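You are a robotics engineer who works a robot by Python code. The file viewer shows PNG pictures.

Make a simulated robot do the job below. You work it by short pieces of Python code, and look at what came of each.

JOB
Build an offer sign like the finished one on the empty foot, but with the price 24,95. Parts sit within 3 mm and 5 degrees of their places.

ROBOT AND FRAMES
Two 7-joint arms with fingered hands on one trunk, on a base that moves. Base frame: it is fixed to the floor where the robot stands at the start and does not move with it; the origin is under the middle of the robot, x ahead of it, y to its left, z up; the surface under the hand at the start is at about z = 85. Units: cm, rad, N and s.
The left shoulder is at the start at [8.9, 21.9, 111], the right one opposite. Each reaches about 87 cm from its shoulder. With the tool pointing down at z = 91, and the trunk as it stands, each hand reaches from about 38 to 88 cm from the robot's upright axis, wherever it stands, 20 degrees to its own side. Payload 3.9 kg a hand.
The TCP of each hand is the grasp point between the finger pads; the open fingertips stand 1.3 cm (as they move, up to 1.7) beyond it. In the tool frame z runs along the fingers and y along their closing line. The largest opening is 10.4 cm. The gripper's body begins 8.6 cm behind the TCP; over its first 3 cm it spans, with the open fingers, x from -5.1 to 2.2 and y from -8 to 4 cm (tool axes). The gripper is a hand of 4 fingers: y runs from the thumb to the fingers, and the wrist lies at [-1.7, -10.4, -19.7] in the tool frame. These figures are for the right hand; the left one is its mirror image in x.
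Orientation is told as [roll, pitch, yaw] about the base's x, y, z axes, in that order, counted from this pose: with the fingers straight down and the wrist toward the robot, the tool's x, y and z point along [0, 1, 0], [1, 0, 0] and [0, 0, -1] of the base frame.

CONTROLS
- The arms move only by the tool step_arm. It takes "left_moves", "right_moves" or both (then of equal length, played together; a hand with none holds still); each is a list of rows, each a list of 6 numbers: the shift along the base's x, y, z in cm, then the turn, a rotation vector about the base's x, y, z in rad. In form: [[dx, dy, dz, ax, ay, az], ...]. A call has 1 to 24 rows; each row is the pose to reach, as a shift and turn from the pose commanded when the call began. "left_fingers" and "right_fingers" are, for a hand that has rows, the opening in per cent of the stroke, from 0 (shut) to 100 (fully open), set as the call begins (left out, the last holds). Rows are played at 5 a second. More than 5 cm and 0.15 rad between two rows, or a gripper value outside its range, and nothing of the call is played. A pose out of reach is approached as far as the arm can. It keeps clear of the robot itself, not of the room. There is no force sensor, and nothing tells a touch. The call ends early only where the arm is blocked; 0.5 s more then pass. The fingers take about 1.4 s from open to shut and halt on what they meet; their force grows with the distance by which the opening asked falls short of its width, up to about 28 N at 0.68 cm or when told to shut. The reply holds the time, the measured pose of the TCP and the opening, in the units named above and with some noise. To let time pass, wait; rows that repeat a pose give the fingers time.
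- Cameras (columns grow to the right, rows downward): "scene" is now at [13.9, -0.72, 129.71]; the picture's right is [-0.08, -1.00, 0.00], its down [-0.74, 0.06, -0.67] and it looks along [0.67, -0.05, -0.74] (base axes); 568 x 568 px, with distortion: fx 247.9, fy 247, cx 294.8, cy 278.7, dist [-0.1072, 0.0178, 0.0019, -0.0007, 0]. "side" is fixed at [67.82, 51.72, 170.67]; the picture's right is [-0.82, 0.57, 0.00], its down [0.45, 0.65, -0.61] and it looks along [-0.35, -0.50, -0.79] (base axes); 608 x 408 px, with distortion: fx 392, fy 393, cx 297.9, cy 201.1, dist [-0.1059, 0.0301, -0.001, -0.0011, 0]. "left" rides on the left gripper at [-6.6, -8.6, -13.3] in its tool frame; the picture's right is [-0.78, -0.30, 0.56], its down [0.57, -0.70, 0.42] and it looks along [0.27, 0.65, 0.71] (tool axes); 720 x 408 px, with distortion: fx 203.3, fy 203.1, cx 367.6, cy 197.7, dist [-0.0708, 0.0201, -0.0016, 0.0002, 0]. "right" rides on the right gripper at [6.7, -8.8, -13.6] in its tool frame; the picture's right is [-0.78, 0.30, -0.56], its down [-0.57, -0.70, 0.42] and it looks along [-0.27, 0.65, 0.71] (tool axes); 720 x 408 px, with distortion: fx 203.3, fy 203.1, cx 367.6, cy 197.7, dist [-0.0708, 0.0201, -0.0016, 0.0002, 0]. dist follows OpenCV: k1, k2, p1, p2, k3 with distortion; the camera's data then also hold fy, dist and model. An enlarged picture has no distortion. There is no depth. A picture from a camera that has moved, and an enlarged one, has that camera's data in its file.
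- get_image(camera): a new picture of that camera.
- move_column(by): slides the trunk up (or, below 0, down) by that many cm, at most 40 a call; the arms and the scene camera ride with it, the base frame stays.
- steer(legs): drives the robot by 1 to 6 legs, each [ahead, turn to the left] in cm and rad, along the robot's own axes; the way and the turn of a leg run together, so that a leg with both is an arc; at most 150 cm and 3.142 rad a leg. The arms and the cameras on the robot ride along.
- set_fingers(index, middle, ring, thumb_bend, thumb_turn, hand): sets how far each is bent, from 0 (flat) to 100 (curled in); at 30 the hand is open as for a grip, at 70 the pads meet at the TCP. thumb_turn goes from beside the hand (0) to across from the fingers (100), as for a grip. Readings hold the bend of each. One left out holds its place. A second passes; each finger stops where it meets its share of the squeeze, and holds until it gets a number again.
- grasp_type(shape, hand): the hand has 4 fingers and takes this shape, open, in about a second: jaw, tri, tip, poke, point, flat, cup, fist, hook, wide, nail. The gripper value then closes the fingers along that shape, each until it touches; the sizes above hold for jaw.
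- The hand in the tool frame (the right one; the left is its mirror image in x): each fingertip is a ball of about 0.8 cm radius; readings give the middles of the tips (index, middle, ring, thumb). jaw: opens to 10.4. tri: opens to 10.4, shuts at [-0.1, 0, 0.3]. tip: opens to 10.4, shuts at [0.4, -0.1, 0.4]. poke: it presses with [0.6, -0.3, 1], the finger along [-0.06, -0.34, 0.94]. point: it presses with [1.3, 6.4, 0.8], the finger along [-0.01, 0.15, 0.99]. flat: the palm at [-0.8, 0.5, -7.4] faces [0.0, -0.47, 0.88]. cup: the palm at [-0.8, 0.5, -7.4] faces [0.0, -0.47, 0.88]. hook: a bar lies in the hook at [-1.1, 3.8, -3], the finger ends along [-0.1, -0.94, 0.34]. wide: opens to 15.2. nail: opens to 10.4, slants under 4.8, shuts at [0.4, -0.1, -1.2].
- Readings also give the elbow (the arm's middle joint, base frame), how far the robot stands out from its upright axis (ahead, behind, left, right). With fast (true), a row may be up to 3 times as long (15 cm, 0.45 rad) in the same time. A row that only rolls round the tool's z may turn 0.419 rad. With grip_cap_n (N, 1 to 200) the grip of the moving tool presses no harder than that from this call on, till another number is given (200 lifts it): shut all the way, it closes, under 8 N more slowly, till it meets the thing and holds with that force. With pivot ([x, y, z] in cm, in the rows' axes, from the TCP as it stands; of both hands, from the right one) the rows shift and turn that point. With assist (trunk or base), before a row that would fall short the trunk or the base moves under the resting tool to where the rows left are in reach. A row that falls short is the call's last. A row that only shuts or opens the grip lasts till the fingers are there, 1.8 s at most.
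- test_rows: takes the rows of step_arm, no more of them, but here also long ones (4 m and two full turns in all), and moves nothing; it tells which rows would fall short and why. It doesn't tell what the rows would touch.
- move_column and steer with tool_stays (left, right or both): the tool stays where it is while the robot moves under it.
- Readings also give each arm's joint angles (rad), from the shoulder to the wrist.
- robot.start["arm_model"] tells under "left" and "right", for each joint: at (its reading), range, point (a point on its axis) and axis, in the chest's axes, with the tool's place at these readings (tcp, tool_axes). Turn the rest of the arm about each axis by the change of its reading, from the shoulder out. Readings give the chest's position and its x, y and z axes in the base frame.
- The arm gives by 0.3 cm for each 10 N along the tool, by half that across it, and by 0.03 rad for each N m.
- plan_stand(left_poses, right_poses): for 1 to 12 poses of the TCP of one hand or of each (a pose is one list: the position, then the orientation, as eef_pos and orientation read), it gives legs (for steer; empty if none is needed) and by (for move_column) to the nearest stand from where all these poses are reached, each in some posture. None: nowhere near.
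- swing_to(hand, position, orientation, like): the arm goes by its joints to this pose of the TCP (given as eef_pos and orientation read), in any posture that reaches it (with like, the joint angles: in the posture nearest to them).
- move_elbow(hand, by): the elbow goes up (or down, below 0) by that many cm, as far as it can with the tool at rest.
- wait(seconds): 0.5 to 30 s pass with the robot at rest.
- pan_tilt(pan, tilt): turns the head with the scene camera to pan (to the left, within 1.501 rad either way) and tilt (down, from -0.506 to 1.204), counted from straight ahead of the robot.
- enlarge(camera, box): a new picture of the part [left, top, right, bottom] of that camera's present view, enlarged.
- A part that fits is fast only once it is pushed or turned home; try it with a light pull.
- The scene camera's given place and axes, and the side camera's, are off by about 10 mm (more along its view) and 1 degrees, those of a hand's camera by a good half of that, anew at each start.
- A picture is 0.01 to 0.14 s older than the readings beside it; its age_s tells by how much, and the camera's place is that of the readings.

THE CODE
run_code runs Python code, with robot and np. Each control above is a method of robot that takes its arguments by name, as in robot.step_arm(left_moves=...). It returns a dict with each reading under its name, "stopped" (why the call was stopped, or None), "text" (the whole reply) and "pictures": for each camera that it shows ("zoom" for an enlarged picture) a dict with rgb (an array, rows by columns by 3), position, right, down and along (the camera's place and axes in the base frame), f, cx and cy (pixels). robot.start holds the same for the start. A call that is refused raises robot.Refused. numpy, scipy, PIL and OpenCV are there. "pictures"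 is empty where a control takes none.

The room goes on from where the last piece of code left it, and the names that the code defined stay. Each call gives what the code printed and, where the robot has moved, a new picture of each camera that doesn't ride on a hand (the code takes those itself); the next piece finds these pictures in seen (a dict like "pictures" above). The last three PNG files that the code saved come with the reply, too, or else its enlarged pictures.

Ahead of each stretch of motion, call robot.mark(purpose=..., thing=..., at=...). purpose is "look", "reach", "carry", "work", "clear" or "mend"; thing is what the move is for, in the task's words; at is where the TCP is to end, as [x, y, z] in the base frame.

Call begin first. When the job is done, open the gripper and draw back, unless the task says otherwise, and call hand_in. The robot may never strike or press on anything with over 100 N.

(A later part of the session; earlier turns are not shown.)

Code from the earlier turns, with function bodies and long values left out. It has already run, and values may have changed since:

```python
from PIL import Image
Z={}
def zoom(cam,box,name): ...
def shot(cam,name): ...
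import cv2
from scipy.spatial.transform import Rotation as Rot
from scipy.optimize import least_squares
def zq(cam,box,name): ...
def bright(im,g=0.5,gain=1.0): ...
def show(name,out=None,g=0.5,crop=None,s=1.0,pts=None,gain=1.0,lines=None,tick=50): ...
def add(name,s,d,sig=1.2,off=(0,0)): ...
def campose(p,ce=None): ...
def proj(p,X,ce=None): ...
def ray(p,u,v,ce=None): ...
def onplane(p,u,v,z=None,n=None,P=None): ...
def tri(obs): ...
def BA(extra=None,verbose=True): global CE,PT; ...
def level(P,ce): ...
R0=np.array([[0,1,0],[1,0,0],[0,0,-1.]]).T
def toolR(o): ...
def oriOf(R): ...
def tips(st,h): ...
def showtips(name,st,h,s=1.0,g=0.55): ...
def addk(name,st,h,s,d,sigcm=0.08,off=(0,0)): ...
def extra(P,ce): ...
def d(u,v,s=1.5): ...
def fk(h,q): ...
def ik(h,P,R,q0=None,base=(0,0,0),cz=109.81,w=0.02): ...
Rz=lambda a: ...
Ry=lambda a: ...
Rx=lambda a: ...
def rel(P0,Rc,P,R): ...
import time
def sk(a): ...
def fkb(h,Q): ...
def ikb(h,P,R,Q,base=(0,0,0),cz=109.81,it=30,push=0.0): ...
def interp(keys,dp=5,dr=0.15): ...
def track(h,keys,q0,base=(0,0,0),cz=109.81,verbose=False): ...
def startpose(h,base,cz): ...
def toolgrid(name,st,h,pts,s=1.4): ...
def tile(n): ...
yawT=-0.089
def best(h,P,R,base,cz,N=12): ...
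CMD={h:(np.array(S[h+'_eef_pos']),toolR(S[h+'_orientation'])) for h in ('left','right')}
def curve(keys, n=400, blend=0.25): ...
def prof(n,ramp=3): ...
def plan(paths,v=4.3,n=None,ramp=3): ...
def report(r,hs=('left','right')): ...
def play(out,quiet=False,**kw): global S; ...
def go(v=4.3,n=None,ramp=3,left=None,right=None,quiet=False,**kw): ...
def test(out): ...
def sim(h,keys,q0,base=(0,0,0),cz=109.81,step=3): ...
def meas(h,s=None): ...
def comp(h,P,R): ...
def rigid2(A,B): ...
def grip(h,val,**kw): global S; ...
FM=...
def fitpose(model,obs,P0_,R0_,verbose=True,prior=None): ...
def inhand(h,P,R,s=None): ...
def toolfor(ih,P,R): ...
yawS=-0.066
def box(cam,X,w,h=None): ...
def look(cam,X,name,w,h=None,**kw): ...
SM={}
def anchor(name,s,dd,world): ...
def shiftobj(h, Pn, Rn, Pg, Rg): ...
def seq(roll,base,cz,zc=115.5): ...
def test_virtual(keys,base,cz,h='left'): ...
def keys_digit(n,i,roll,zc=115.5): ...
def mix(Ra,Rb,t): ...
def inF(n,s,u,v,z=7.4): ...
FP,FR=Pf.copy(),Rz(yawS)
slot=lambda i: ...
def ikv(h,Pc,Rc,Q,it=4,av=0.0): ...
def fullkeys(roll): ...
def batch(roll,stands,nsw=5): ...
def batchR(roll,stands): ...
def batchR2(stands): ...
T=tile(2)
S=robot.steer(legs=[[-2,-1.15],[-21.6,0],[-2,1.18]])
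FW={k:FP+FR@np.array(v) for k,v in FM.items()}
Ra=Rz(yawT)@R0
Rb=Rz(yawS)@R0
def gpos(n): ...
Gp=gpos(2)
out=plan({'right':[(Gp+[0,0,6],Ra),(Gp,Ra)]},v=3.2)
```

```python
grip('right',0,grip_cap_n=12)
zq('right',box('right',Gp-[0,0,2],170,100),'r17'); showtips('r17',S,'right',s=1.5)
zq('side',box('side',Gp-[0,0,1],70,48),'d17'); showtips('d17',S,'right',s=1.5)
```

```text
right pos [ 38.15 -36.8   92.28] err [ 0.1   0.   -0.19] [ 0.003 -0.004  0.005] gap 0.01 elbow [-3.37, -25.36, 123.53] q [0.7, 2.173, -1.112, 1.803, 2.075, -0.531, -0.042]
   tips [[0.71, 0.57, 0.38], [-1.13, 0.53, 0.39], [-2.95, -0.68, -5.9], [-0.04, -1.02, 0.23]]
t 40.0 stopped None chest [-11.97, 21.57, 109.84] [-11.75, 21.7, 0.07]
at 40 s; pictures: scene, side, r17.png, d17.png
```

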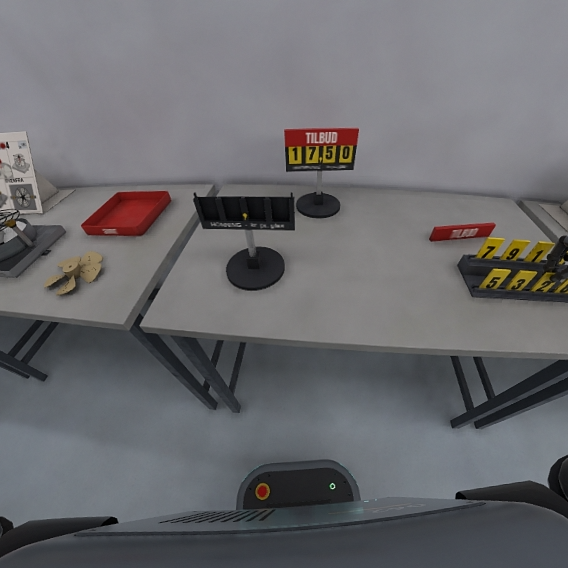

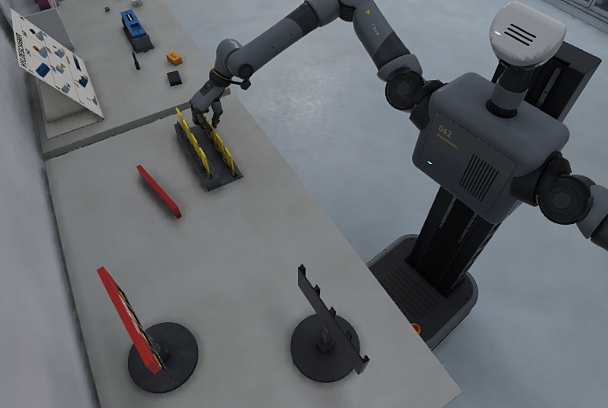

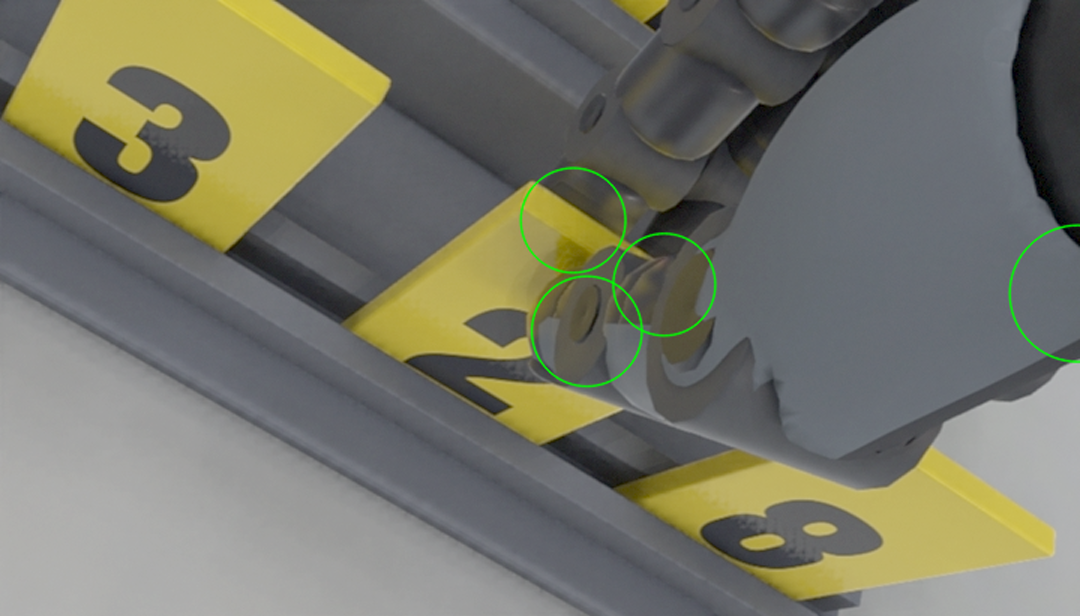

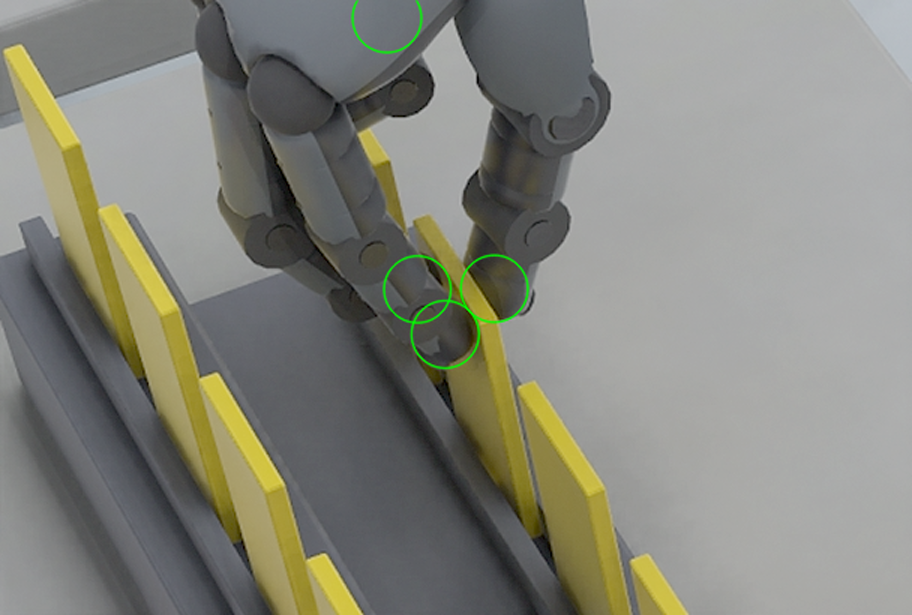

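```python
def overslot(i,z,dy=0): return slot(i)*[1,1,0]+FR@[0.2,0.1+dy,0]+[0,0,z]
robot.mark(purpose='carry',thing='digit 2 to the first slot',at=[float(x) for x in overslot(0,106.8)])
P,R=CMD['right']
def carry(keys,v=4.6,lift=(0.5,1.5,3.2)):
    P,R=CMD['right']; pre=[(P+[0,0,z],R) for z in lift]; keep=CMD['right']; CMD['right']=pre[-1]
    s,pts,Ra_=curve([CMD['right']]+keys,blend=0.2); CMD['right']=keep
    n=3
    while True:
        w=np.minimum(1,np.minimum((np.arange(n)+2.2)/3.5,(n-np.arange(n)-0.55)/3.5)); u=np.cumsum(w)/w.sum()
        if w.max()/w.sum()*s[-1]<=v: break
        n+=1
    V=np.array([np.interp(u*s[-1],s,pts[:,j]) for j in range(6)]).T
    return {'right':pre+[(x[:3],Rot.from_rotvec(x[3:]/30).as_matrix()@Ra_) for x in V]}
out=carry([(P+[0.3,0.5,12.5],R),([45,8,115.2],Rb),(overslot(0,115.2,-1.5),Rb),(overslot(0,113.0,-0.6),Rb)],v=4.8)
for p,_ in out['right']: print(np.round(p,1),end=' ')
test(out)
```

```text
[ 38.1 -36.8  93. ] [ 38.1 -36.8  94. ] [ 38.1 -36.8  95.7] [ 38.1 -36.6  98.6] [ 38.3 -36.  102.7] [ 38.9 -32.7 105.7] [ 39.6 -28.3 106.8] [ 40.2 -23.8 107.9] [ 40.9 -19.3 108.9] [ 41.6 -14.8 109.9] [ 42.2 -10.4 111. ] [ 42.9  -5.9 112. ] [ 43.6  -1.4 113. ] [ 44.2   3.1 114. ] [ 44.9   7.6 114.6] [ 45.4  12.2 115. ] [ 46.   16.8 115.2] [ 46.5  21.4 115.2] [ 47.   26.  115.2] [ 47.5  30.7 115.2] [ 48.   35.2 115.2] [ 48.3  38.4 115.1] [ 48.4  39.5 113.6] [ 48.4  39.7 113. ] 24 rows; every row is in reach
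right fingertips at the last pose, as now bent (base frame): [[49.1, 40.3, 112.6], [49.0, 38.5, 112.6], [47.6, 36.7, 118.9], [47.5, 39.7, 112.7]]
at 40 s; pictures: scene, side
```

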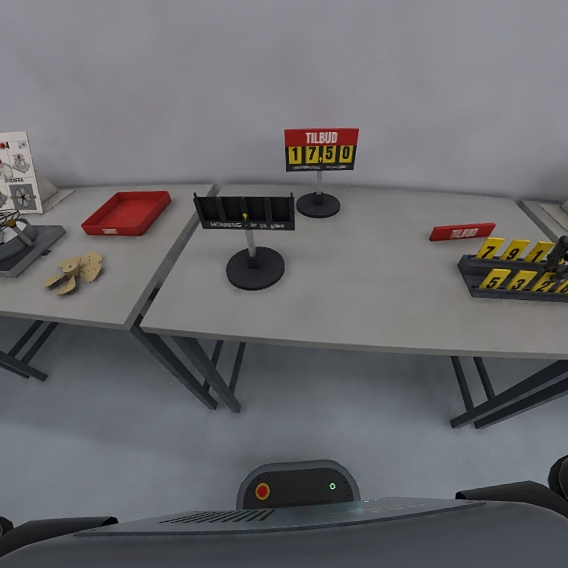

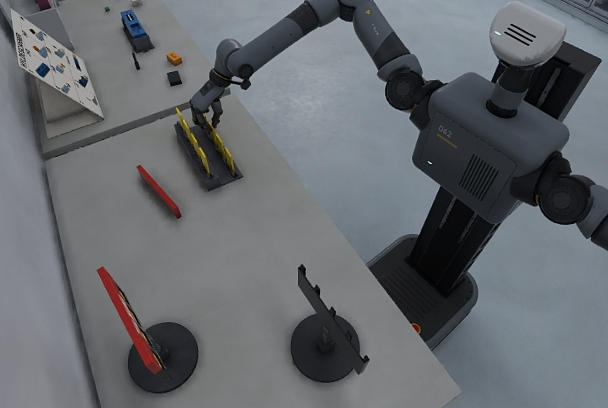

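```python
out=carry([(P+[0.3,0.5,12.5],R),([45,8,115.2],Rb),(overslot(0,115.2,-1.5),Rb),(overslot(0,113.3,-0.6),Rb)],v=4.8)
play(out)
def views(i,tag,g=0.5):
    X=slot(i)+[0,0,0.3]
    look('right',X,'r'+tag,120,68,g=g,s=1.7); look('side',X+[0,0,0],'d'+tag,100,68,g=g,s=2.2); look('scene',X+[0,0,2],'s'+tag,70,70,g=g,s=1.7)
views(0,'18')
```

```text
right pos [ 48.54  39.5  113.53] err [ 0.13 -0.23  0.23] [0.001 0.001 0.002] gap 0.01 elbow [24.97, 8.12, 121.32] q [1.89, 0.307, -1.133, 1.201, 1.171, -1.688, 1.356]
   tips [[0.71, 0.57, 0.38], [-1.15, 0.67, 0.4], [-3.13, -0.41, -6.37], [0.01, -0.87, 0.34]]
t 45.3 stopped None chest [-11.97, 21.7, 109.62] [-11.75, 21.7, 0.07]
at 45 s; pictures: scene, side, r18.png, d18.png, s18.png
```

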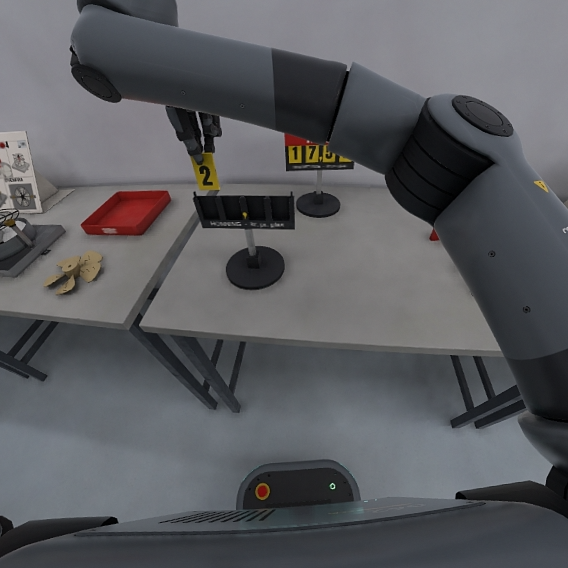

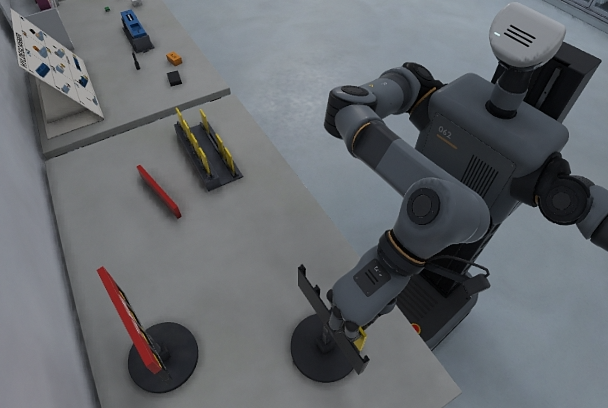

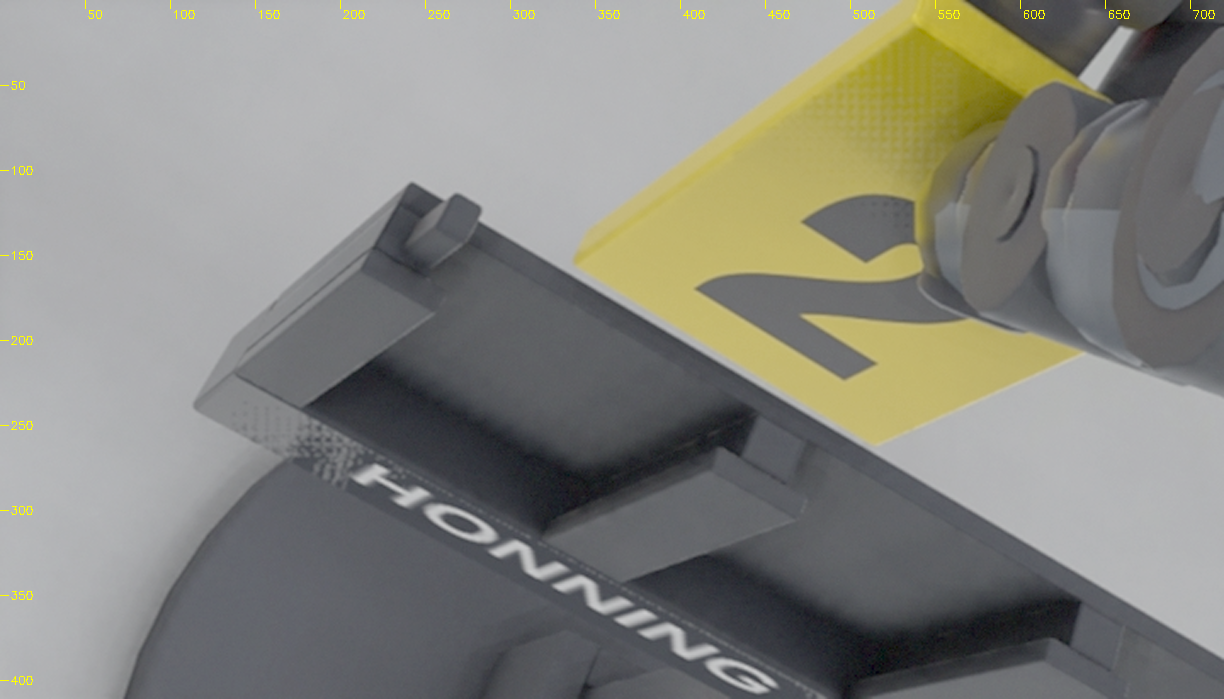

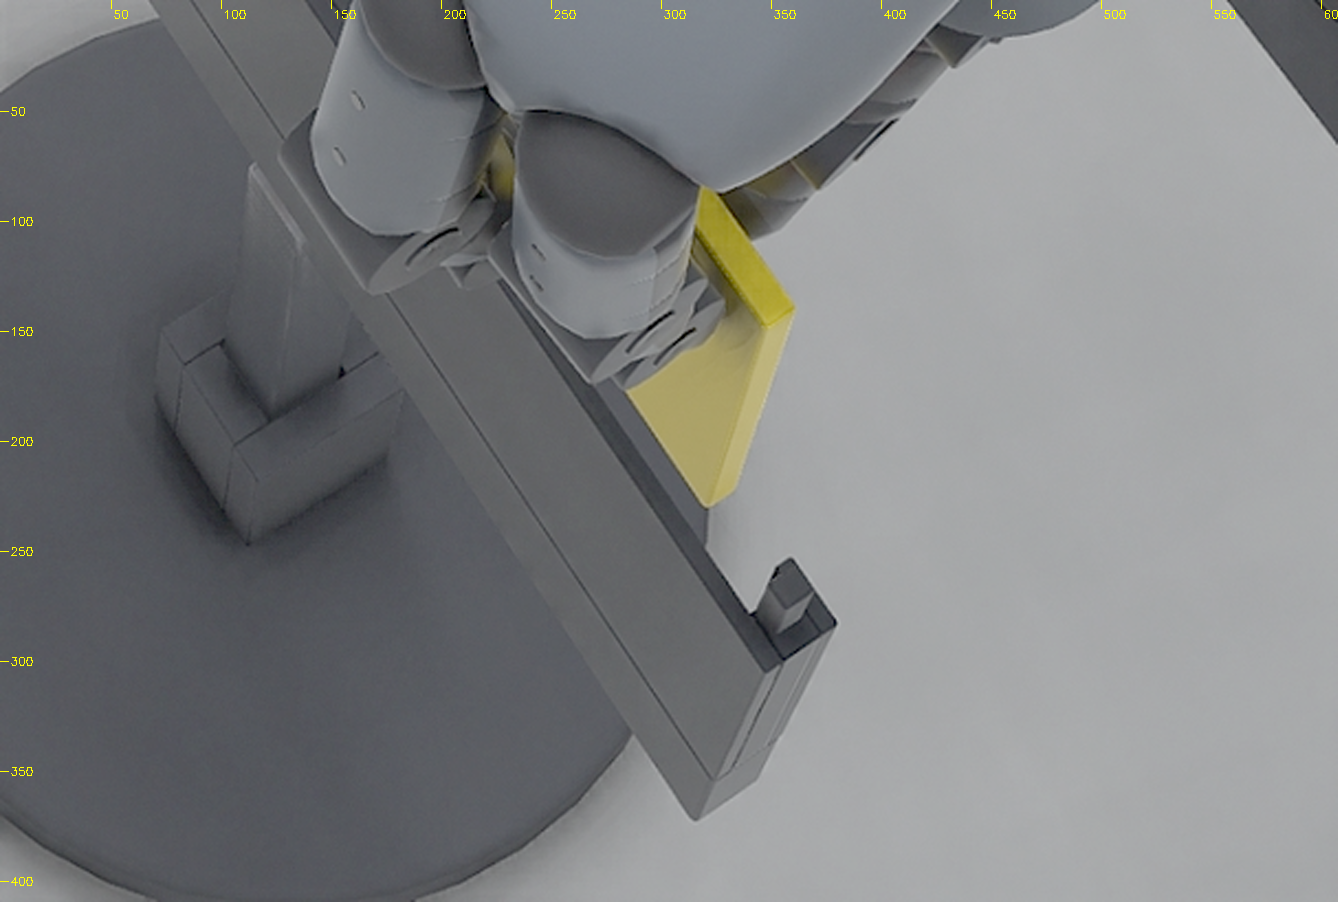

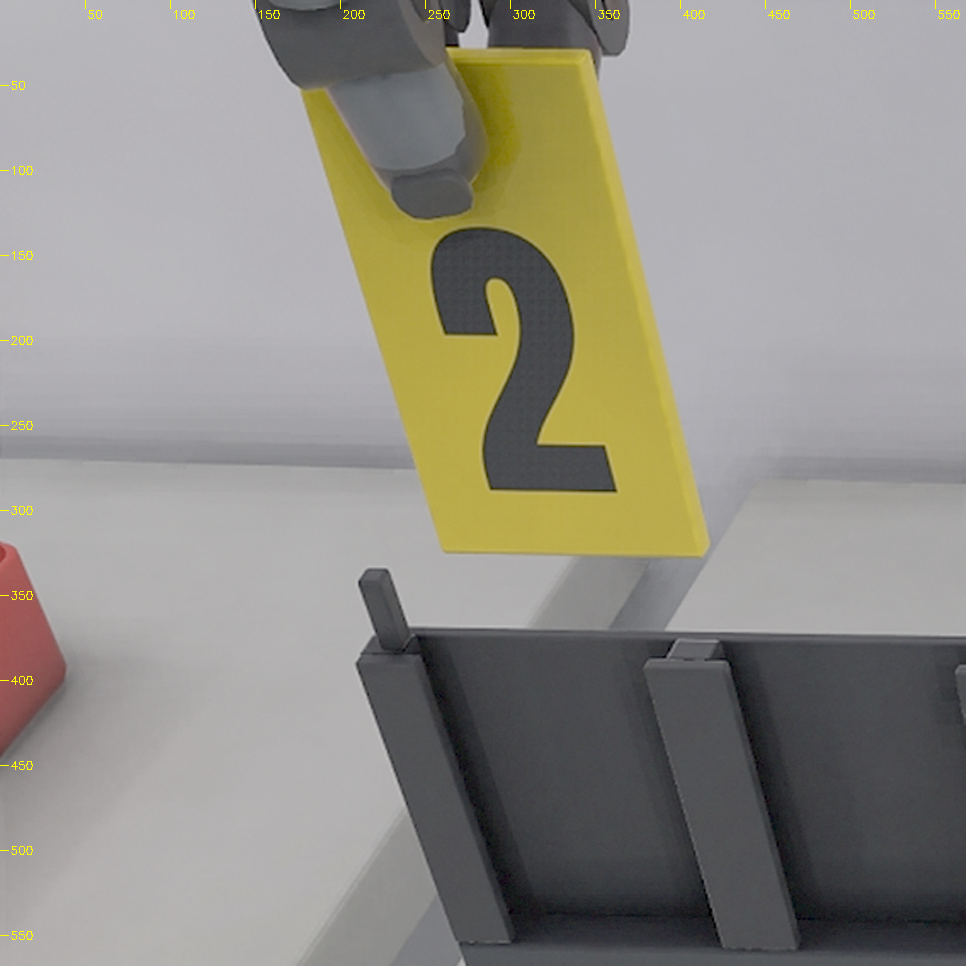

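```python
from scipy.spatial import ConvexHull
from scipy.ndimage import map_coordinates, gaussian_filter
DIM=dict(tb=0.59,sd=0.29,W=10.3,cw=0.34,sw=0.65,H=7.4,hb=2.2,px=0.22,pw=0.35,ph=1.2)
TD=dict(t=0.225,w=2.08,h=7.2,r=0.06)
def fboxes(D):
    tb,sd,W,cw,sw,H,hb=[D[k] for k in ('tb','sd','W','cw','sw','H','hb')]
    B=[(-tb,tb,-W,W,0,hb),(sd,tb,-W,W,hb,H)]
    for c in (-10,-5,0,5,10):
        B+=[(-sd,sd,max(-W,c-cw) if c>-10 else -W,min(W,c+cw) if c<10 else W,hb,H),(-tb,-sd,max(-W,c-sw),min(W,c+sw),hb,H)]
    for s in (-1,1):
        a,b=sorted((s*(10-cw),s*(10-cw+D['pw']))); B.append((-D['px'],D['px'],a,b,H,H+D['ph']))
    return np.array(B)
def fedges(D):
    tb,sd,W,cw,sw,H,hb,px=[D[k] for k in ('tb','sd','W','cw','sw','H','hb','px')]; E=[]
    E+=[((tb,-W,H),(tb,W,H),60),((tb,-W,0),(tb,W,0),25),((-tb,-W,0),(-tb,W,0),25)]
    for c in (-7.5,-2.5,2.5,7.5):
        E+=[((sd,c-2.1,H),(sd,c+2.1,H),14),((-tb,c-1.8,hb),(-tb,c+1.8,hb),5)]
    for c in (-10,-5,0,5,10):
        a=-W if c==-10 else c-sw; b=W if c==10 else c+sw
        E+=[((-tb,a,H),(-tb,b,H),6),((-tb,a,hb if c>-10 else 0),(-tb,a,H),12),((-tb,b,hb if c<10 else 0),(-tb,b,H),12)]
        for s in (-1,1):
            if abs(c+s)<10: E+=[((-sd,c+s*cw,H),(sd,c+s*cw,H),4),((-tb,c+s*sw,H),(-sd,c+s*sw,H),2)]
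    for s in (-1,1):
        E+=[((tb,s*W,0),(tb,s*W,H),12),((-tb,s*W,H),(tb,s*W,H),6),((-tb,s*W,0),(tb,s*W,0),4)]
        y0,y1=s*(10-cw),s*(10-cw+D['pw']); zt=H+D['ph']
        for x in (-px,px):
            E+=[((x,y0,H+.2),(x,y0,zt),3),((x,y1,H+.2),(x,y1,zt),3),((x,y0,zt),(x,y1,zt),2)]
        E+=[((-px,y0,zt),(px,y0,zt),2),((-px,y1,zt),(px,y1,zt),2)]
    X=[];Tn=[]
    for a,b,n in E:
        a=np.array(a,float);b=np.array(b,float); t=(np.arange(n)+1)/(n+1)
        X.append(a+np.outer(t,b-a)); Tn.append(np.tile((b-a)/np.linalg.norm(b-a),(n,1)))
    return np.concatenate(X),np.concatenate(Tn)
def hit(X,o,B,eps=0.02,grow=0.0):
    dd=o-X; dd=dd/np.linalg.norm(dd,axis=1)[:,None]; dd=np.where(np.abs(dd)<1e-9,1e-9,dd)
    lo=B[:,[0,2,4]]+eps-grow; hi=B[:,[1,3,5]]-eps+grow
    t0=(lo[None]-X[:,None])/dd[:,None]; t1=(hi[None]-X[:,None])/dd[:,None]
    tn=np.minimum(t0,t1).max(2); tf=np.maximum(t0,t1).min(2)
    return ((tn<tf)&(tf>0)).any(1)
def prep(n):
    p=Z[n]
    if 'lum' not in p:
        im=p['rgb'].astype(float); p['lum']=gaussian_filter(np.sqrt(im.mean(2)/255),0.8)
        p['yel']=gaussian_filter((np.minimum(im[...,0],im[...,1])-im[...,2])/255,0.8)
        p['red']=gaussian_filter((im[...,0]-np.maximum(im[...,1],im[...,2]))/255,0.8)
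        p['sh']=np.zeros(2)
    return p
def search(img,uv,nr,w,signed=False,thr=0.004):
    ts=np.arange(-w-1.5,w+1.51,0.25); pts=uv[:,None]+ts[None,:,None]*nr[:,None]
    pr=map_coordinates(img,[pts[...,1],pts[...,0]],order=1,mode='nearest')
    g=(pr[:,6:]-pr[:,:-6])/1.5; t=ts[3:-3]; g=-g if signed else np.abs(g)
    k=(g*np.exp(-0.5*(t/(w*1.0))**2)).argmax(1); i=np.arange(len(k))
    off=np.zeros(len(k)); ok=(k>2)&(k<len(t)-3)
    for j in i[ok]:
        a,b=max(0,k[j]-5),min(len(t),k[j]+6); ww=np.clip(g[j,a:b]-0.6*g[j,k[j]],0,None); off[j]=(ww*t[a:b]).sum()/max(ww.sum(),1e-9)
    H,W=img.shape; ok&=(g[i,k]>thr)&(uv[:,0]>4)&(uv[:,0]<W-5)&(uv[:,1]>4)&(uv[:,1]<H-5)
    return uv+off[:,None]*nr,ok,g[i,k]
def pp(p,X): return proj(p,X)+p['sh']
def boxcorners(T):
    r=T['r']; return np.array([[sx*(T['t']-r),sy*(T['w']-r),z] for sx in (-1,1) for sy in (-1,1) for z in (r,T['h']-r)])
def silh(p,P,R,T,step=0.25):
    C=boxcorners(T); uv=pp(p,P+C@R.T); hv=ConvexHull(uv).vertices; out=[]
    for a,b in zip(hv,np.roll(hv,-1)):
        L=np.linalg.norm(C[a]-C[b]); n=max(1,int(L/step)); e=uv[b]-uv[a]; nr=np.array([e[1],-e[0]])/np.linalg.norm(e)
        for t in (np.arange(n)+1)/(n+1): out.append((a,b,t,*nr))
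    return np.array(out)
def silpts(p,P,R,T,sl):
    C=boxcorners(T); X=P+(C[sl[:,0].astype(int)]*(1-sl[:,2:3])+C[sl[:,1].astype(int)]*sl[:,2:3])@R.T
    k=p['f']/((X-p['position'])@p['along']); return X,pp(p,X)+sl[:,3:5]*(T['r']*k)[:,None],k
def fitall(names,TP,TR,T=TD,chan='yel',fitdims=False,ws=(0.7,0.4,0.2,0.12,0.08),others=(),fixframe=False,sigT=(1,0.1),coarse=True):
    global FP,FR
    ps=[prep(n) for n in names]; D=dict(DIM); T=dict(T); FP0,FR0=FP.copy(),FR.copy(); fp,fr=FP.copy(),FR.copy(); tp,tr=TP.copy(),TR.copy()
    def fsamples(p,D,fp,fr):
        X,Tn=fedges(D); o=campose(p)[0]; vis=~hit(X,(o-fp)@fr,fboxes(D)); W=fp+X@fr.T
        for (P_,R_,T_) in [(tp,tr,T)]+list(others):
            vis&=~hit((W-P_)@R_,(o-P_)@R_,np.array([[-T_['t'],T_['t'],-T_['w'],T_['w'],0,T_['h']]]),grow=0.15)
        uv=pp(p,W); e=pp(p,W+0.1*Tn@fr.T)-uv; e/=np.linalg.norm(e,axis=1)[:,None]
        H_,W_=p['lum'].shape; vis&=(uv[:,0]>4)&(uv[:,0]<W_-5)&(uv[:,1]>4)&(uv[:,1]<H_-5)
        return np.where(vis)[0],uv[vis],np.stack([e[:,1],-e[:,0]],1)[vis],(p['f']/((W-p['position'])@p['along']))[vis]
    if coarse:
      for p in ps:
        idx,uv,nr,k=fsamples(p,D,fp,fr); gy,gx=np.gradient(gaussian_filter(p['lum'],1.0)); m=int((0.25 if p['cam']=='side' else 0.6)*k.mean()); bestv=-1
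        for dx in range(-m,m+1):
            for dy in range(-m,m+1):
                u=np.clip(np.round(uv[:,0]+dx).astype(int),0,gx.shape[1]-1); v=np.clip(np.round(uv[:,1]+dy).astype(int),0,gx.shape[0]-1)
                sc=np.sqrt(np.abs(gx[v,u]*nr[:,0]+gy[v,u]*nr[:,1])).sum()
                if sc>bestv: bestv=sc; bs=(dx,dy)
        p['sh']=p['sh']+bs
    dk=list(D) if fitdims else []; tk=['t','w','h'] if fitdims else []
    for w in ws:
        C=[]
        for p in ps:
            idx,uv,nr,k=fsamples(p,D,fp,fr); q,ok,g=search(p['lum'],uv,nr,max(2.5,min(w,0.1)*k.mean()))
            sl=silh(p,tp,tr,T); X,uv2,k2=silpts(p,tp,tr,T,sl); q2,ok2,g2=search(p[chan],uv2,sl[:,3:5],max(2.5,w*k2.mean()),True,0.012)
            ok2&=~hit((X-fp)@fr,(campose(p)[0]-fp)@fr,fboxes(D),grow=0.08)
            C.append((idx[ok],q[ok],nr[ok],k[ok],np.sqrt(np.minimum(1,g[ok]/0.02)),sl[ok2],q2[ok2],k.mean()))
        def unpack(x):
            a=12+2*len(ps)
            return fp+x[:3],Rot.from_rotvec(x[3:6]).as_matrix()@fr,tp+x[6:9],Rot.from_rotvec(x[9:12]).as_matrix()@tr,x[12:a].reshape(-1,2),dict(D,**{k:D[k]+x[a+i] for i,k in enumerate(dk)}),dict(T,**{k:T[k]+x[a+len(dk)+i] for i,k in enumerate(tk)})
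        def res(x,parts=False):
            a,A,b,B,sh,D_,T_=unpack(x); X=fedges(D_)[0] if fitdims else X0; r=[]
            for p,s,(idx,q,nr,k,wt,sl,q2,km) in zip(ps,sh,C):
                r.append(((pp(p,a+X[idx]@A.T)+s-q)*nr).sum(1)/k*wt/0.02)
                _,uv2,k2=silpts(p,b,B,T_,sl) if len(sl) else (0,np.zeros((0,2)),np.zeros(0)); r.append(((uv2+s-q2)*sl[:,3:5]).sum(1)/k2/0.02)
            if parts: return r
            pr=[(p['sh']+s)/c[7]/(0.05 if p['cam']=='side' else 0.3) for p,s,c in zip(ps,sh,C)]
            pr+=[(a-FP0)/[0.3,0.3,0.03],Rot.from_matrix(A@FR0.T).as_rotvec()/[0.002,0.002,0.03],(b-TP)/sigT[0],Rot.from_matrix(B@TR.T).as_rotvec()/sigT[1]]
            if fitdims: pr+=[np.array([D_[k]-DIM[k] for k in dk])/0.04,np.array([T_[k]-TD[k] for k in tk])/[0.05,0.1,0.3]]
            return np.concatenate(r+pr)
        X0=fedges(D)[0]
        s_=least_squares(res,np.zeros(12+2*len(ps)+len(dk)+len(tk)),loss='cauchy',f_scale=max(1.0,w/0.08),x_scale='jac',max_nfev=25); parts=res(s_.x,True)
        fp,fr,tp,tr,sh,D,T=unpack(s_.x)
        for p,s in zip(ps,sh): p['sh']=p['sh']+s
    for j,(n,p) in enumerate(zip(names,ps)):
        a,b=parts[2*j]*0.02,parts[2*j+1]*0.02
        print(n,'shift',np.round(p['sh']/C[j][7],2),'frame %d/%d med %.3f'%((abs(a)<.04).sum(),len(a),np.median(abs(a))),'part %d/%d med %.3f'%((abs(b)<.04).sum(),len(b),np.median(abs(b)) if len(b) else 0))
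        p['ov']=np.concatenate([fsamples(p,D,fp,fr)[1],silpts(p,tp,tr,T,silh(p,tp,tr,T))[1]])
    print('frame',fp,Rot.from_matrix(fr).as_rotvec())
    if not fixframe: FP,FR=fp,fr
    if fitdims: print({k:round(v,3) for k,v in D.items()},{k:round(v,3) for k,v in T.items()})
    return tp,tr,D,T
def overlay(n,s=1.7,g=0.5):
    p=Z[n]; im=np.ascontiguousarray(cv2.resize(bright(p['rgb'],g),None,fx=s,fy=s,interpolation=cv2.INTER_CUBIC))
    for u,v in p['ov']: cv2.circle(im,(int(((u+.5)*s-.5)*16),int(((v+.5)*s-.5)*16)),20,(255,0,0),-1,cv2.LINE_AA,4)
    Image.fromarray(im).save(n+'_ov.png')
def relslot(i,tp,tr):
    r=(tp-slot(i))@FR; rv=Rot.from_matrix(FR.T@tr).as_rotvec(); print('bottom centre rel. slot',r,'rot',rv); return r,rv
Pm,Rm=meas('right'); TP=Pm+Rb@[-0.1,-0.15,6.6]; TR=Rz(yawS)
t0=time.time(); tp,tr,D_,T_=fitall(['r18','d18','s18'],TP,TR,fitdims=True); relslot(0,tp,tr); print(time.time()-t0)
for n in ('r18','d18','s18'): overlay(n)
```

```text
r18 shift [0.23 0.06] frame 205/208 med 0.008 part 66/66 med 0.002
d18 shift [-0.41 -0.35] frame 113/128 med 0.008 part 43/43 med 0.006
s18 shift [ 0.37 -0.03] frame 148/152 med 0.008 part 80/80 med 0.001
frame [47.651 33.228 97.908] [ 0.001  0.001 -0.062]
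{'tb': np.float64(0.587), 'sd': np.float64(0.303), 'W': np.float64(10.34), 'cw': np.float64(0.347), 'sw': np.float64(0.645), 'H': np.float64(7.386), 'hb': np.float64(2.202), 'px': np.float64(0.222), 'pw': np.float64(0.373), 'ph': np.float64(1.181)} {'t': np.float64(0.233), 'w': np.float64(2.089), 'h': np.float64(7.182), 'r': 0.06}
bottom centre rel. slot [ 0.218 -0.98   1.531] rot [ 0.003  0.038 -0.008]
16.77587342262268
at 45 s; pictures: r18_ov.png, d18_ov.png, s18_ov.png
```

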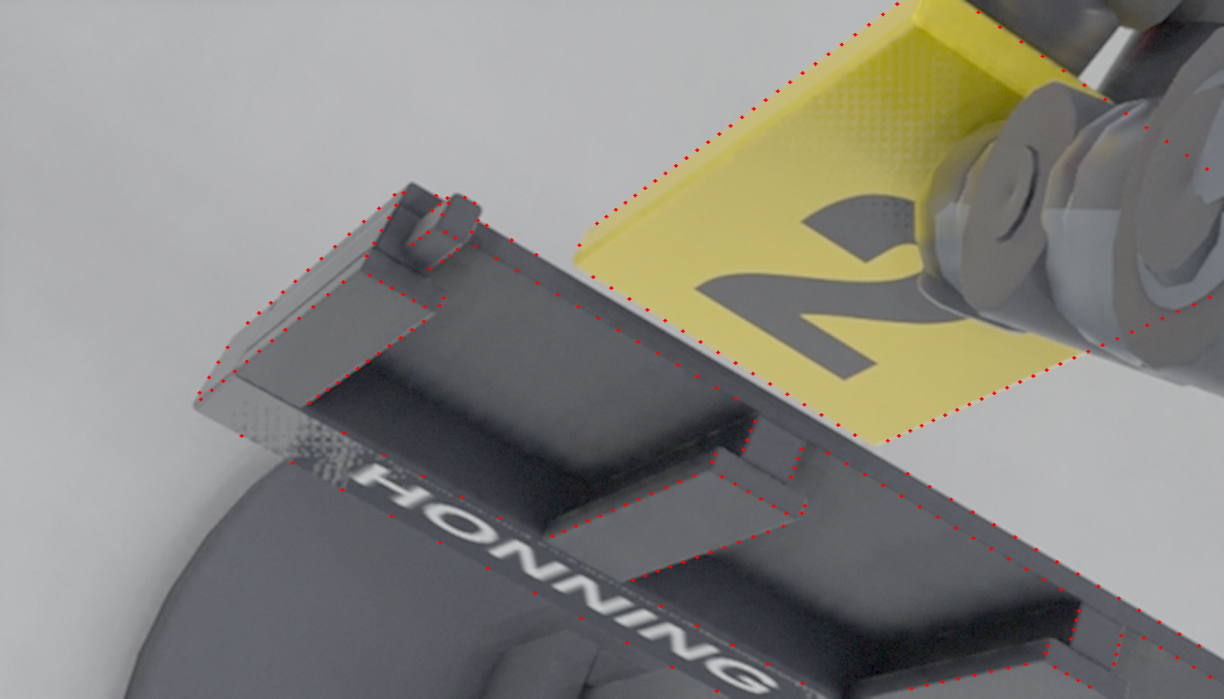

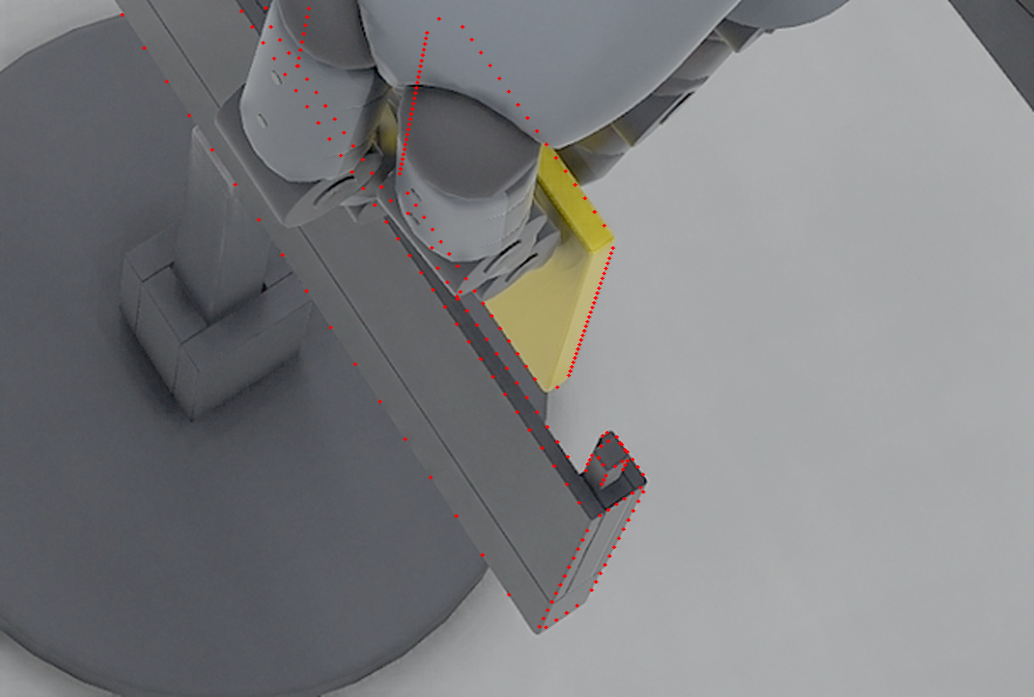

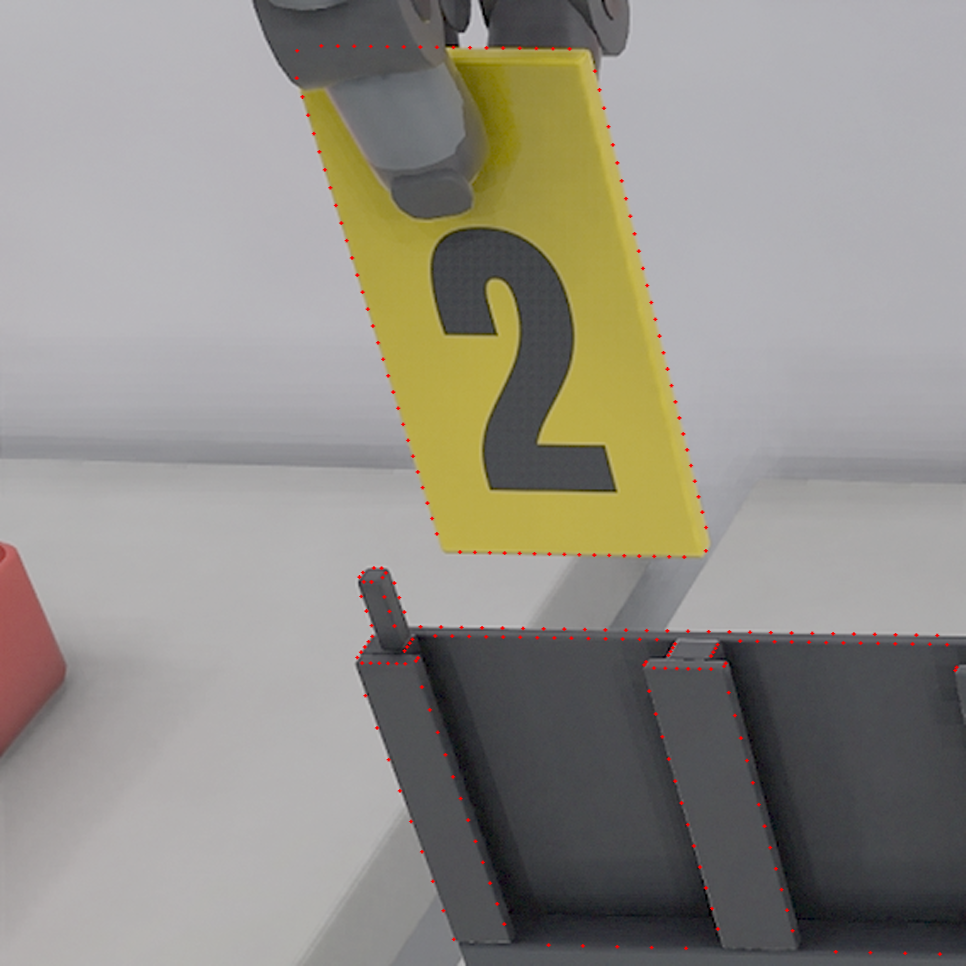

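```python
DIM=dict(tb=0.59,sd=0.30,W=10.34,cw=0.345,sw=0.645,H=7.39,hb=2.2,px=0.222,pw=0.37,ph=1.19); TD=dict(t=0.23,w=2.09,h=7.19,r=0.06)
FP,FR=np.array([47.752,32.759,97.909]),Rz(-0.064)
def pp(p,X): return proj(p,X+p['dp'])
def prep(n):
    p=Z[n]
    if 'lum' not in p:
        im=p['rgb'].astype(float); p['lum']=gaussian_filter(np.sqrt(im.mean(2)/255),0.8)
        p['yel']=gaussian_filter((np.minimum(im[...,0],im[...,1])-im[...,2])/255,0.8)
        p['red']=gaussian_filter((im[...,0]-np.maximum(im[...,1],im[...,2]))/255,0.8)
    p['dp']=np.zeros(3); p['o'],p['R']=campose(p)
    return p
def pp(p,X):
    q=(X+p['dp']-p['o'])@p['R']; return np.stack([p['f']*q[:,0]/q[:,2]+p['cx'],p['f']*q[:,1]/q[:,2]+p['cy']],1)
def fitall(names,TP,TR,T=None,chan='yel',fitdims=False,ws=(0.7,0.4,0.2,0.12,0.08),others=(),fixframe=False,sigT=(1,0.1),sigR=0.003):
    global FP,FR
    T0=dict(T or TD); ps=[prep(n) for n in names]; D=dict(DIM); T=dict(T0); FP0,FR0=FP.copy(),FR.copy(); fp,fr=FP.copy(),FR.copy(); tp,tr=TP.copy(),TR.copy()
    def fsamples(p,D,fp,fr):
        X,Tn=fedges(D); o=p['o']; vis=~hit(X,(o-fp)@fr,fboxes(D)); W=fp+X@fr.T
        for (P_,R_,T_) in [(tp,tr,T)]+list(others):
            vis&=~hit((W-P_)@R_,(o-P_)@R_,np.array([[-T_['t'],T_['t'],-T_['w'],T_['w'],0,T_['h']]]),grow=0.12)
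        uv=pp(p,W); e=pp(p,W+0.1*Tn@fr.T)-uv; e/=np.linalg.norm(e,axis=1)[:,None]
        H_,W_=p['lum'].shape; vis&=(uv[:,0]>4)&(uv[:,0]<W_-5)&(uv[:,1]>4)&(uv[:,1]<H_-5)
        return np.where(vis)[0],uv[vis],np.stack([e[:,1],-e[:,0]],1)[vis],(p['f']/((W-p['position'])@p['along']))[vis]
    for p in ps:
        idx,uv,nr,k=fsamples(p,D,fp,fr); gy,gx=np.gradient(gaussian_filter(p['lum'],1.0)); m=int((0.3 if p['cam']=='side' else 0.6)*k.mean()); bestv=-1
        for dx in range(-m,m+1):
            for dy in range(-m,m+1):
                u=np.clip(np.round(uv[:,0]+dx).astype(int),0,gx.shape[1]-1); v=np.clip(np.round(uv[:,1]+dy).astype(int),0,gx.shape[0]-1)
                sc=np.sqrt(np.abs(gx[v,u]*nr[:,0]+gy[v,u]*nr[:,1])).sum()
                if sc>bestv: bestv=sc; bs=(dx,dy)
        p['dp']=(p['R'][:,0]*bs[0]+p['R'][:,1]*bs[1])/k.mean()
    dk=list(D) if fitdims is True else []; tk=['t','w','h'] if fitdims else []
    for w in ws:
        C=[]; cs=max(1.0,w/0.08); rob=lambda r:np.sign(r)*cs*np.sqrt(np.log1p((r/cs)**2))
        for p in ps:
            idx,uv,nr,k=fsamples(p,D,fp,fr); q,ok,g=search(p['lum'],uv,nr,max(2.5,min(w,0.1)*k.mean()))
            sl=silh(p,tp,tr,T); X,uv2,k2=silpts(p,tp,tr,T,sl); q2,ok2,g2=search(p[chan],uv2,sl[:,3:5],max(2.5,w*k2.mean()),True,0.012)
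            ok2&=~hit((X-fp)@fr,(p['o']-fp)@fr,fboxes(D),grow=0.08)
            C.append((idx[ok],q[ok],nr[ok],k[ok],np.sqrt(np.minimum(1,g[ok]/0.02)),sl[ok2],q2[ok2],p['dp'].copy()))
        def unpack(x):
            a=12+3*len(ps)
            for p,s,c in zip(ps,x[12:a].reshape(-1,3),C): p['dp']=c[7]+s
            return fp+x[:3],Rot.from_rotvec(x[3:6]).as_matrix()@fr,tp+x[6:9],Rot.from_rotvec(x[9:12]).as_matrix()@tr,dict(D,**{k:D[k]+x[a+i] for i,k in enumerate(dk)}),dict(T,**{k:T[k]+x[a+len(dk)+i] for i,k in enumerate(tk)})
        def res(x,parts=False):
            a,A,b,B,D_,T_=unpack(x); X=fedges(D_)[0] if dk else X0; r=[]
            for p,(idx,q,nr,k,wt,sl,q2,_) in zip(ps,C):
                r.append(((pp(p,a+X[idx]@A.T)-q)*nr).sum(1)/k*wt/0.02)
                _,uv2,k2=silpts(p,b,B,T_,sl) if len(sl) else (0,np.zeros((0,2)),np.zeros(0)); r.append(((uv2-q2)*sl[:,3:5]).sum(1)/k2/0.02)
            if parts: return r
            pr=[p['dp']/(0.02 if p['cam']=='side' else 0.15) for p in ps]
            pr+=[(a-FP0)/[0.2,0.2,0.02],Rot.from_matrix(A@FR0.T).as_rotvec()/[sigR,sigR,0.02],(b-TP)/sigT[0],Rot.from_matrix(B@TR.T).as_rotvec()/sigT[1]]
            if fitdims: pr+=[np.array([D_[k]-DIM[k] for k in dk])/0.04,np.array([T_[k]-T0[k] for k in tk])/[0.05,0.1,0.3]]
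            return np.concatenate([0.5*rob(x) for x in r]+pr)
        X0=fedges(D)[0]
        s_=least_squares(res,np.zeros(12+3*len(ps)+len(dk)+len(tk)),x_scale='jac',max_nfev=15); parts=res(s_.x,True)
        fp,fr,tp,tr,D,T=unpack(s_.x)
    for j,(n,p) in enumerate(zip(names,ps)):
        a,b=parts[2*j]*0.02,parts[2*j+1]*0.02
        print(n,'shift',np.round(p['dp'],2),'frame %d/%d med %.3f'%((abs(a)<.04).sum(),len(a),np.median(abs(a))),'part %d/%d med %.3f'%((abs(b)<.04).sum(),len(b),np.median(abs(b)) if len(b) else 0))
        p['ov']=np.concatenate([fsamples(p,D,fp,fr)[1],silpts(p,tp,tr,T,silh(p,tp,tr,T))[1]])
    print('frame',fp,Rot.from_matrix(fr).as_rotvec())
    if not fixframe: FP,FR=fp,fr
    if fitdims: print({k:round(float(v),3) for k,v in D.items()},{k:round(float(v),3) for k,v in T.items()})
    return tp,tr,D,T
t0=time.time(); tp,tr,D_,T_=fitall(['r18','d18','s18'],TP,TR,fitdims=True); relslot(0,tp,tr); print(time.time()-t0)
print('tips in tile',(tips(S,'right')-tp)@tr)
```

```text
r18 shift [-0.1   0.25  0.1 ] frame 204/208 med 0.008 part 66/66 med 0.003
d18 shift [ 0.   -0.01  0.  ] frame 119/130 med 0.007 part 37/43 med 0.006
s18 shift [ 0.    0.13 -0.03] frame 147/151 med 0.009 part 80/80 med 0.002
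frame [47.772 32.743 97.912] [-0.001 -0.001 -0.062]
{'tb': 0.589, 'sd': 0.303, 'W': 10.344, 'cw': 0.342, 'sw': 0.643, 'H': 7.395, 'hb': 2.199, 'px': 0.219, 'pw': 0.381, 'ph': 1.19} {'t': 0.225, 'w': 2.098, 'h': 7.193, 'r': 0.06}
bottom centre rel. slot [ 0.219 -0.97   1.536] rot [-0.     0.04  -0.009]
12.464883089065552
tips in tile [[ 0.459  0.958  6.332]
 [ 0.572 -0.901  6.312]
 [-0.749 -2.906 13.031]
 [-0.977  0.249  6.316]]
at 45 s; pictures: none, as the robot has not moved
```

```python
TD=dict(t=0.225,w=2.098,h=7.195,r=0.06); DIM.update(cw=0.343,pw=0.38,H=7.395)
def tileto(i,rels,tp,tr,rot=(0,0,0),**kw):
    Rg=FR@Rot.from_rotvec(rot).as_matrix()
    return go(right=[shiftobj('right',tp,tr,slot(i)+FR@np.array(r,float),Rg) for r in rels],**kw)
def remeasure(i,tag,TP,TR=None,others=(),cams='rds',**kw):
    global tp,tr
    X=slot(i)+[0,0,0.3]
    zq('right',box('right',X+[0,0,1.5],130,74),'r'+tag); zq('side',box('side',X,100,68),'d'+tag); zq('scene',box('scene',X+[0,0,1.5],74,74),'s'+tag)
    tp,tr,_,_=fitall([c+tag for c in cams],TP,FR if TR is None else TR,others=others,**kw)
    overlay('r'+tag,1.5); overlay('d'+tag,1.7); overlay('s'+tag,1.4)
    return relslot(i,tp,tr)
tileto(0,[(0,-0.55,0.7),(0,-0.03,0.33)],tp,tr,n=5)
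r_,rv_=remeasure(0,'19',slot(0)+[0,0,0.33],ws=(0.4,0.2,0.1,0.08))
```

```text
right pos [ 48.1   40.66 112.03] err [ 0.11 -0.03 -0.06] [-0.     0.001  0.001] gap 0.01 elbow [25.39, 8.15, 120.4] q [1.869, 0.302, -1.154, 1.257, 1.126, -1.67, 1.405]
   tips [[0.71, 0.57, 0.38], [-1.15, 0.67, 0.4], [-3.13, -0.41, -6.37], [0.01, -0.87, 0.34]]
t 46.5 stopped None chest [-11.94, 21.73, 109.62] [-11.75, 21.7, 0.07]
r19 shift [-0.07  0.19  0.11] frame 162/168 med 0.008 part 64/64 med 0.003
d19 shift [ 0.   -0.01  0.  ] frame 118/127 med 0.006 part 38/44 med 0.021
s19 shift [ 0.03  0.15 -0.04] frame 128/132 med 0.009 part 79/79 med 0.003
frame [47.769 32.737 97.914] [-0.001 -0.001 -0.062]
bottom centre rel. slot [-0.046  0.048  0.155] rot [-0.001  0.002  0.001]
at 47 s; pictures: scene, side, r19_ov.png, d19_ov.png, s19_ov.png
```

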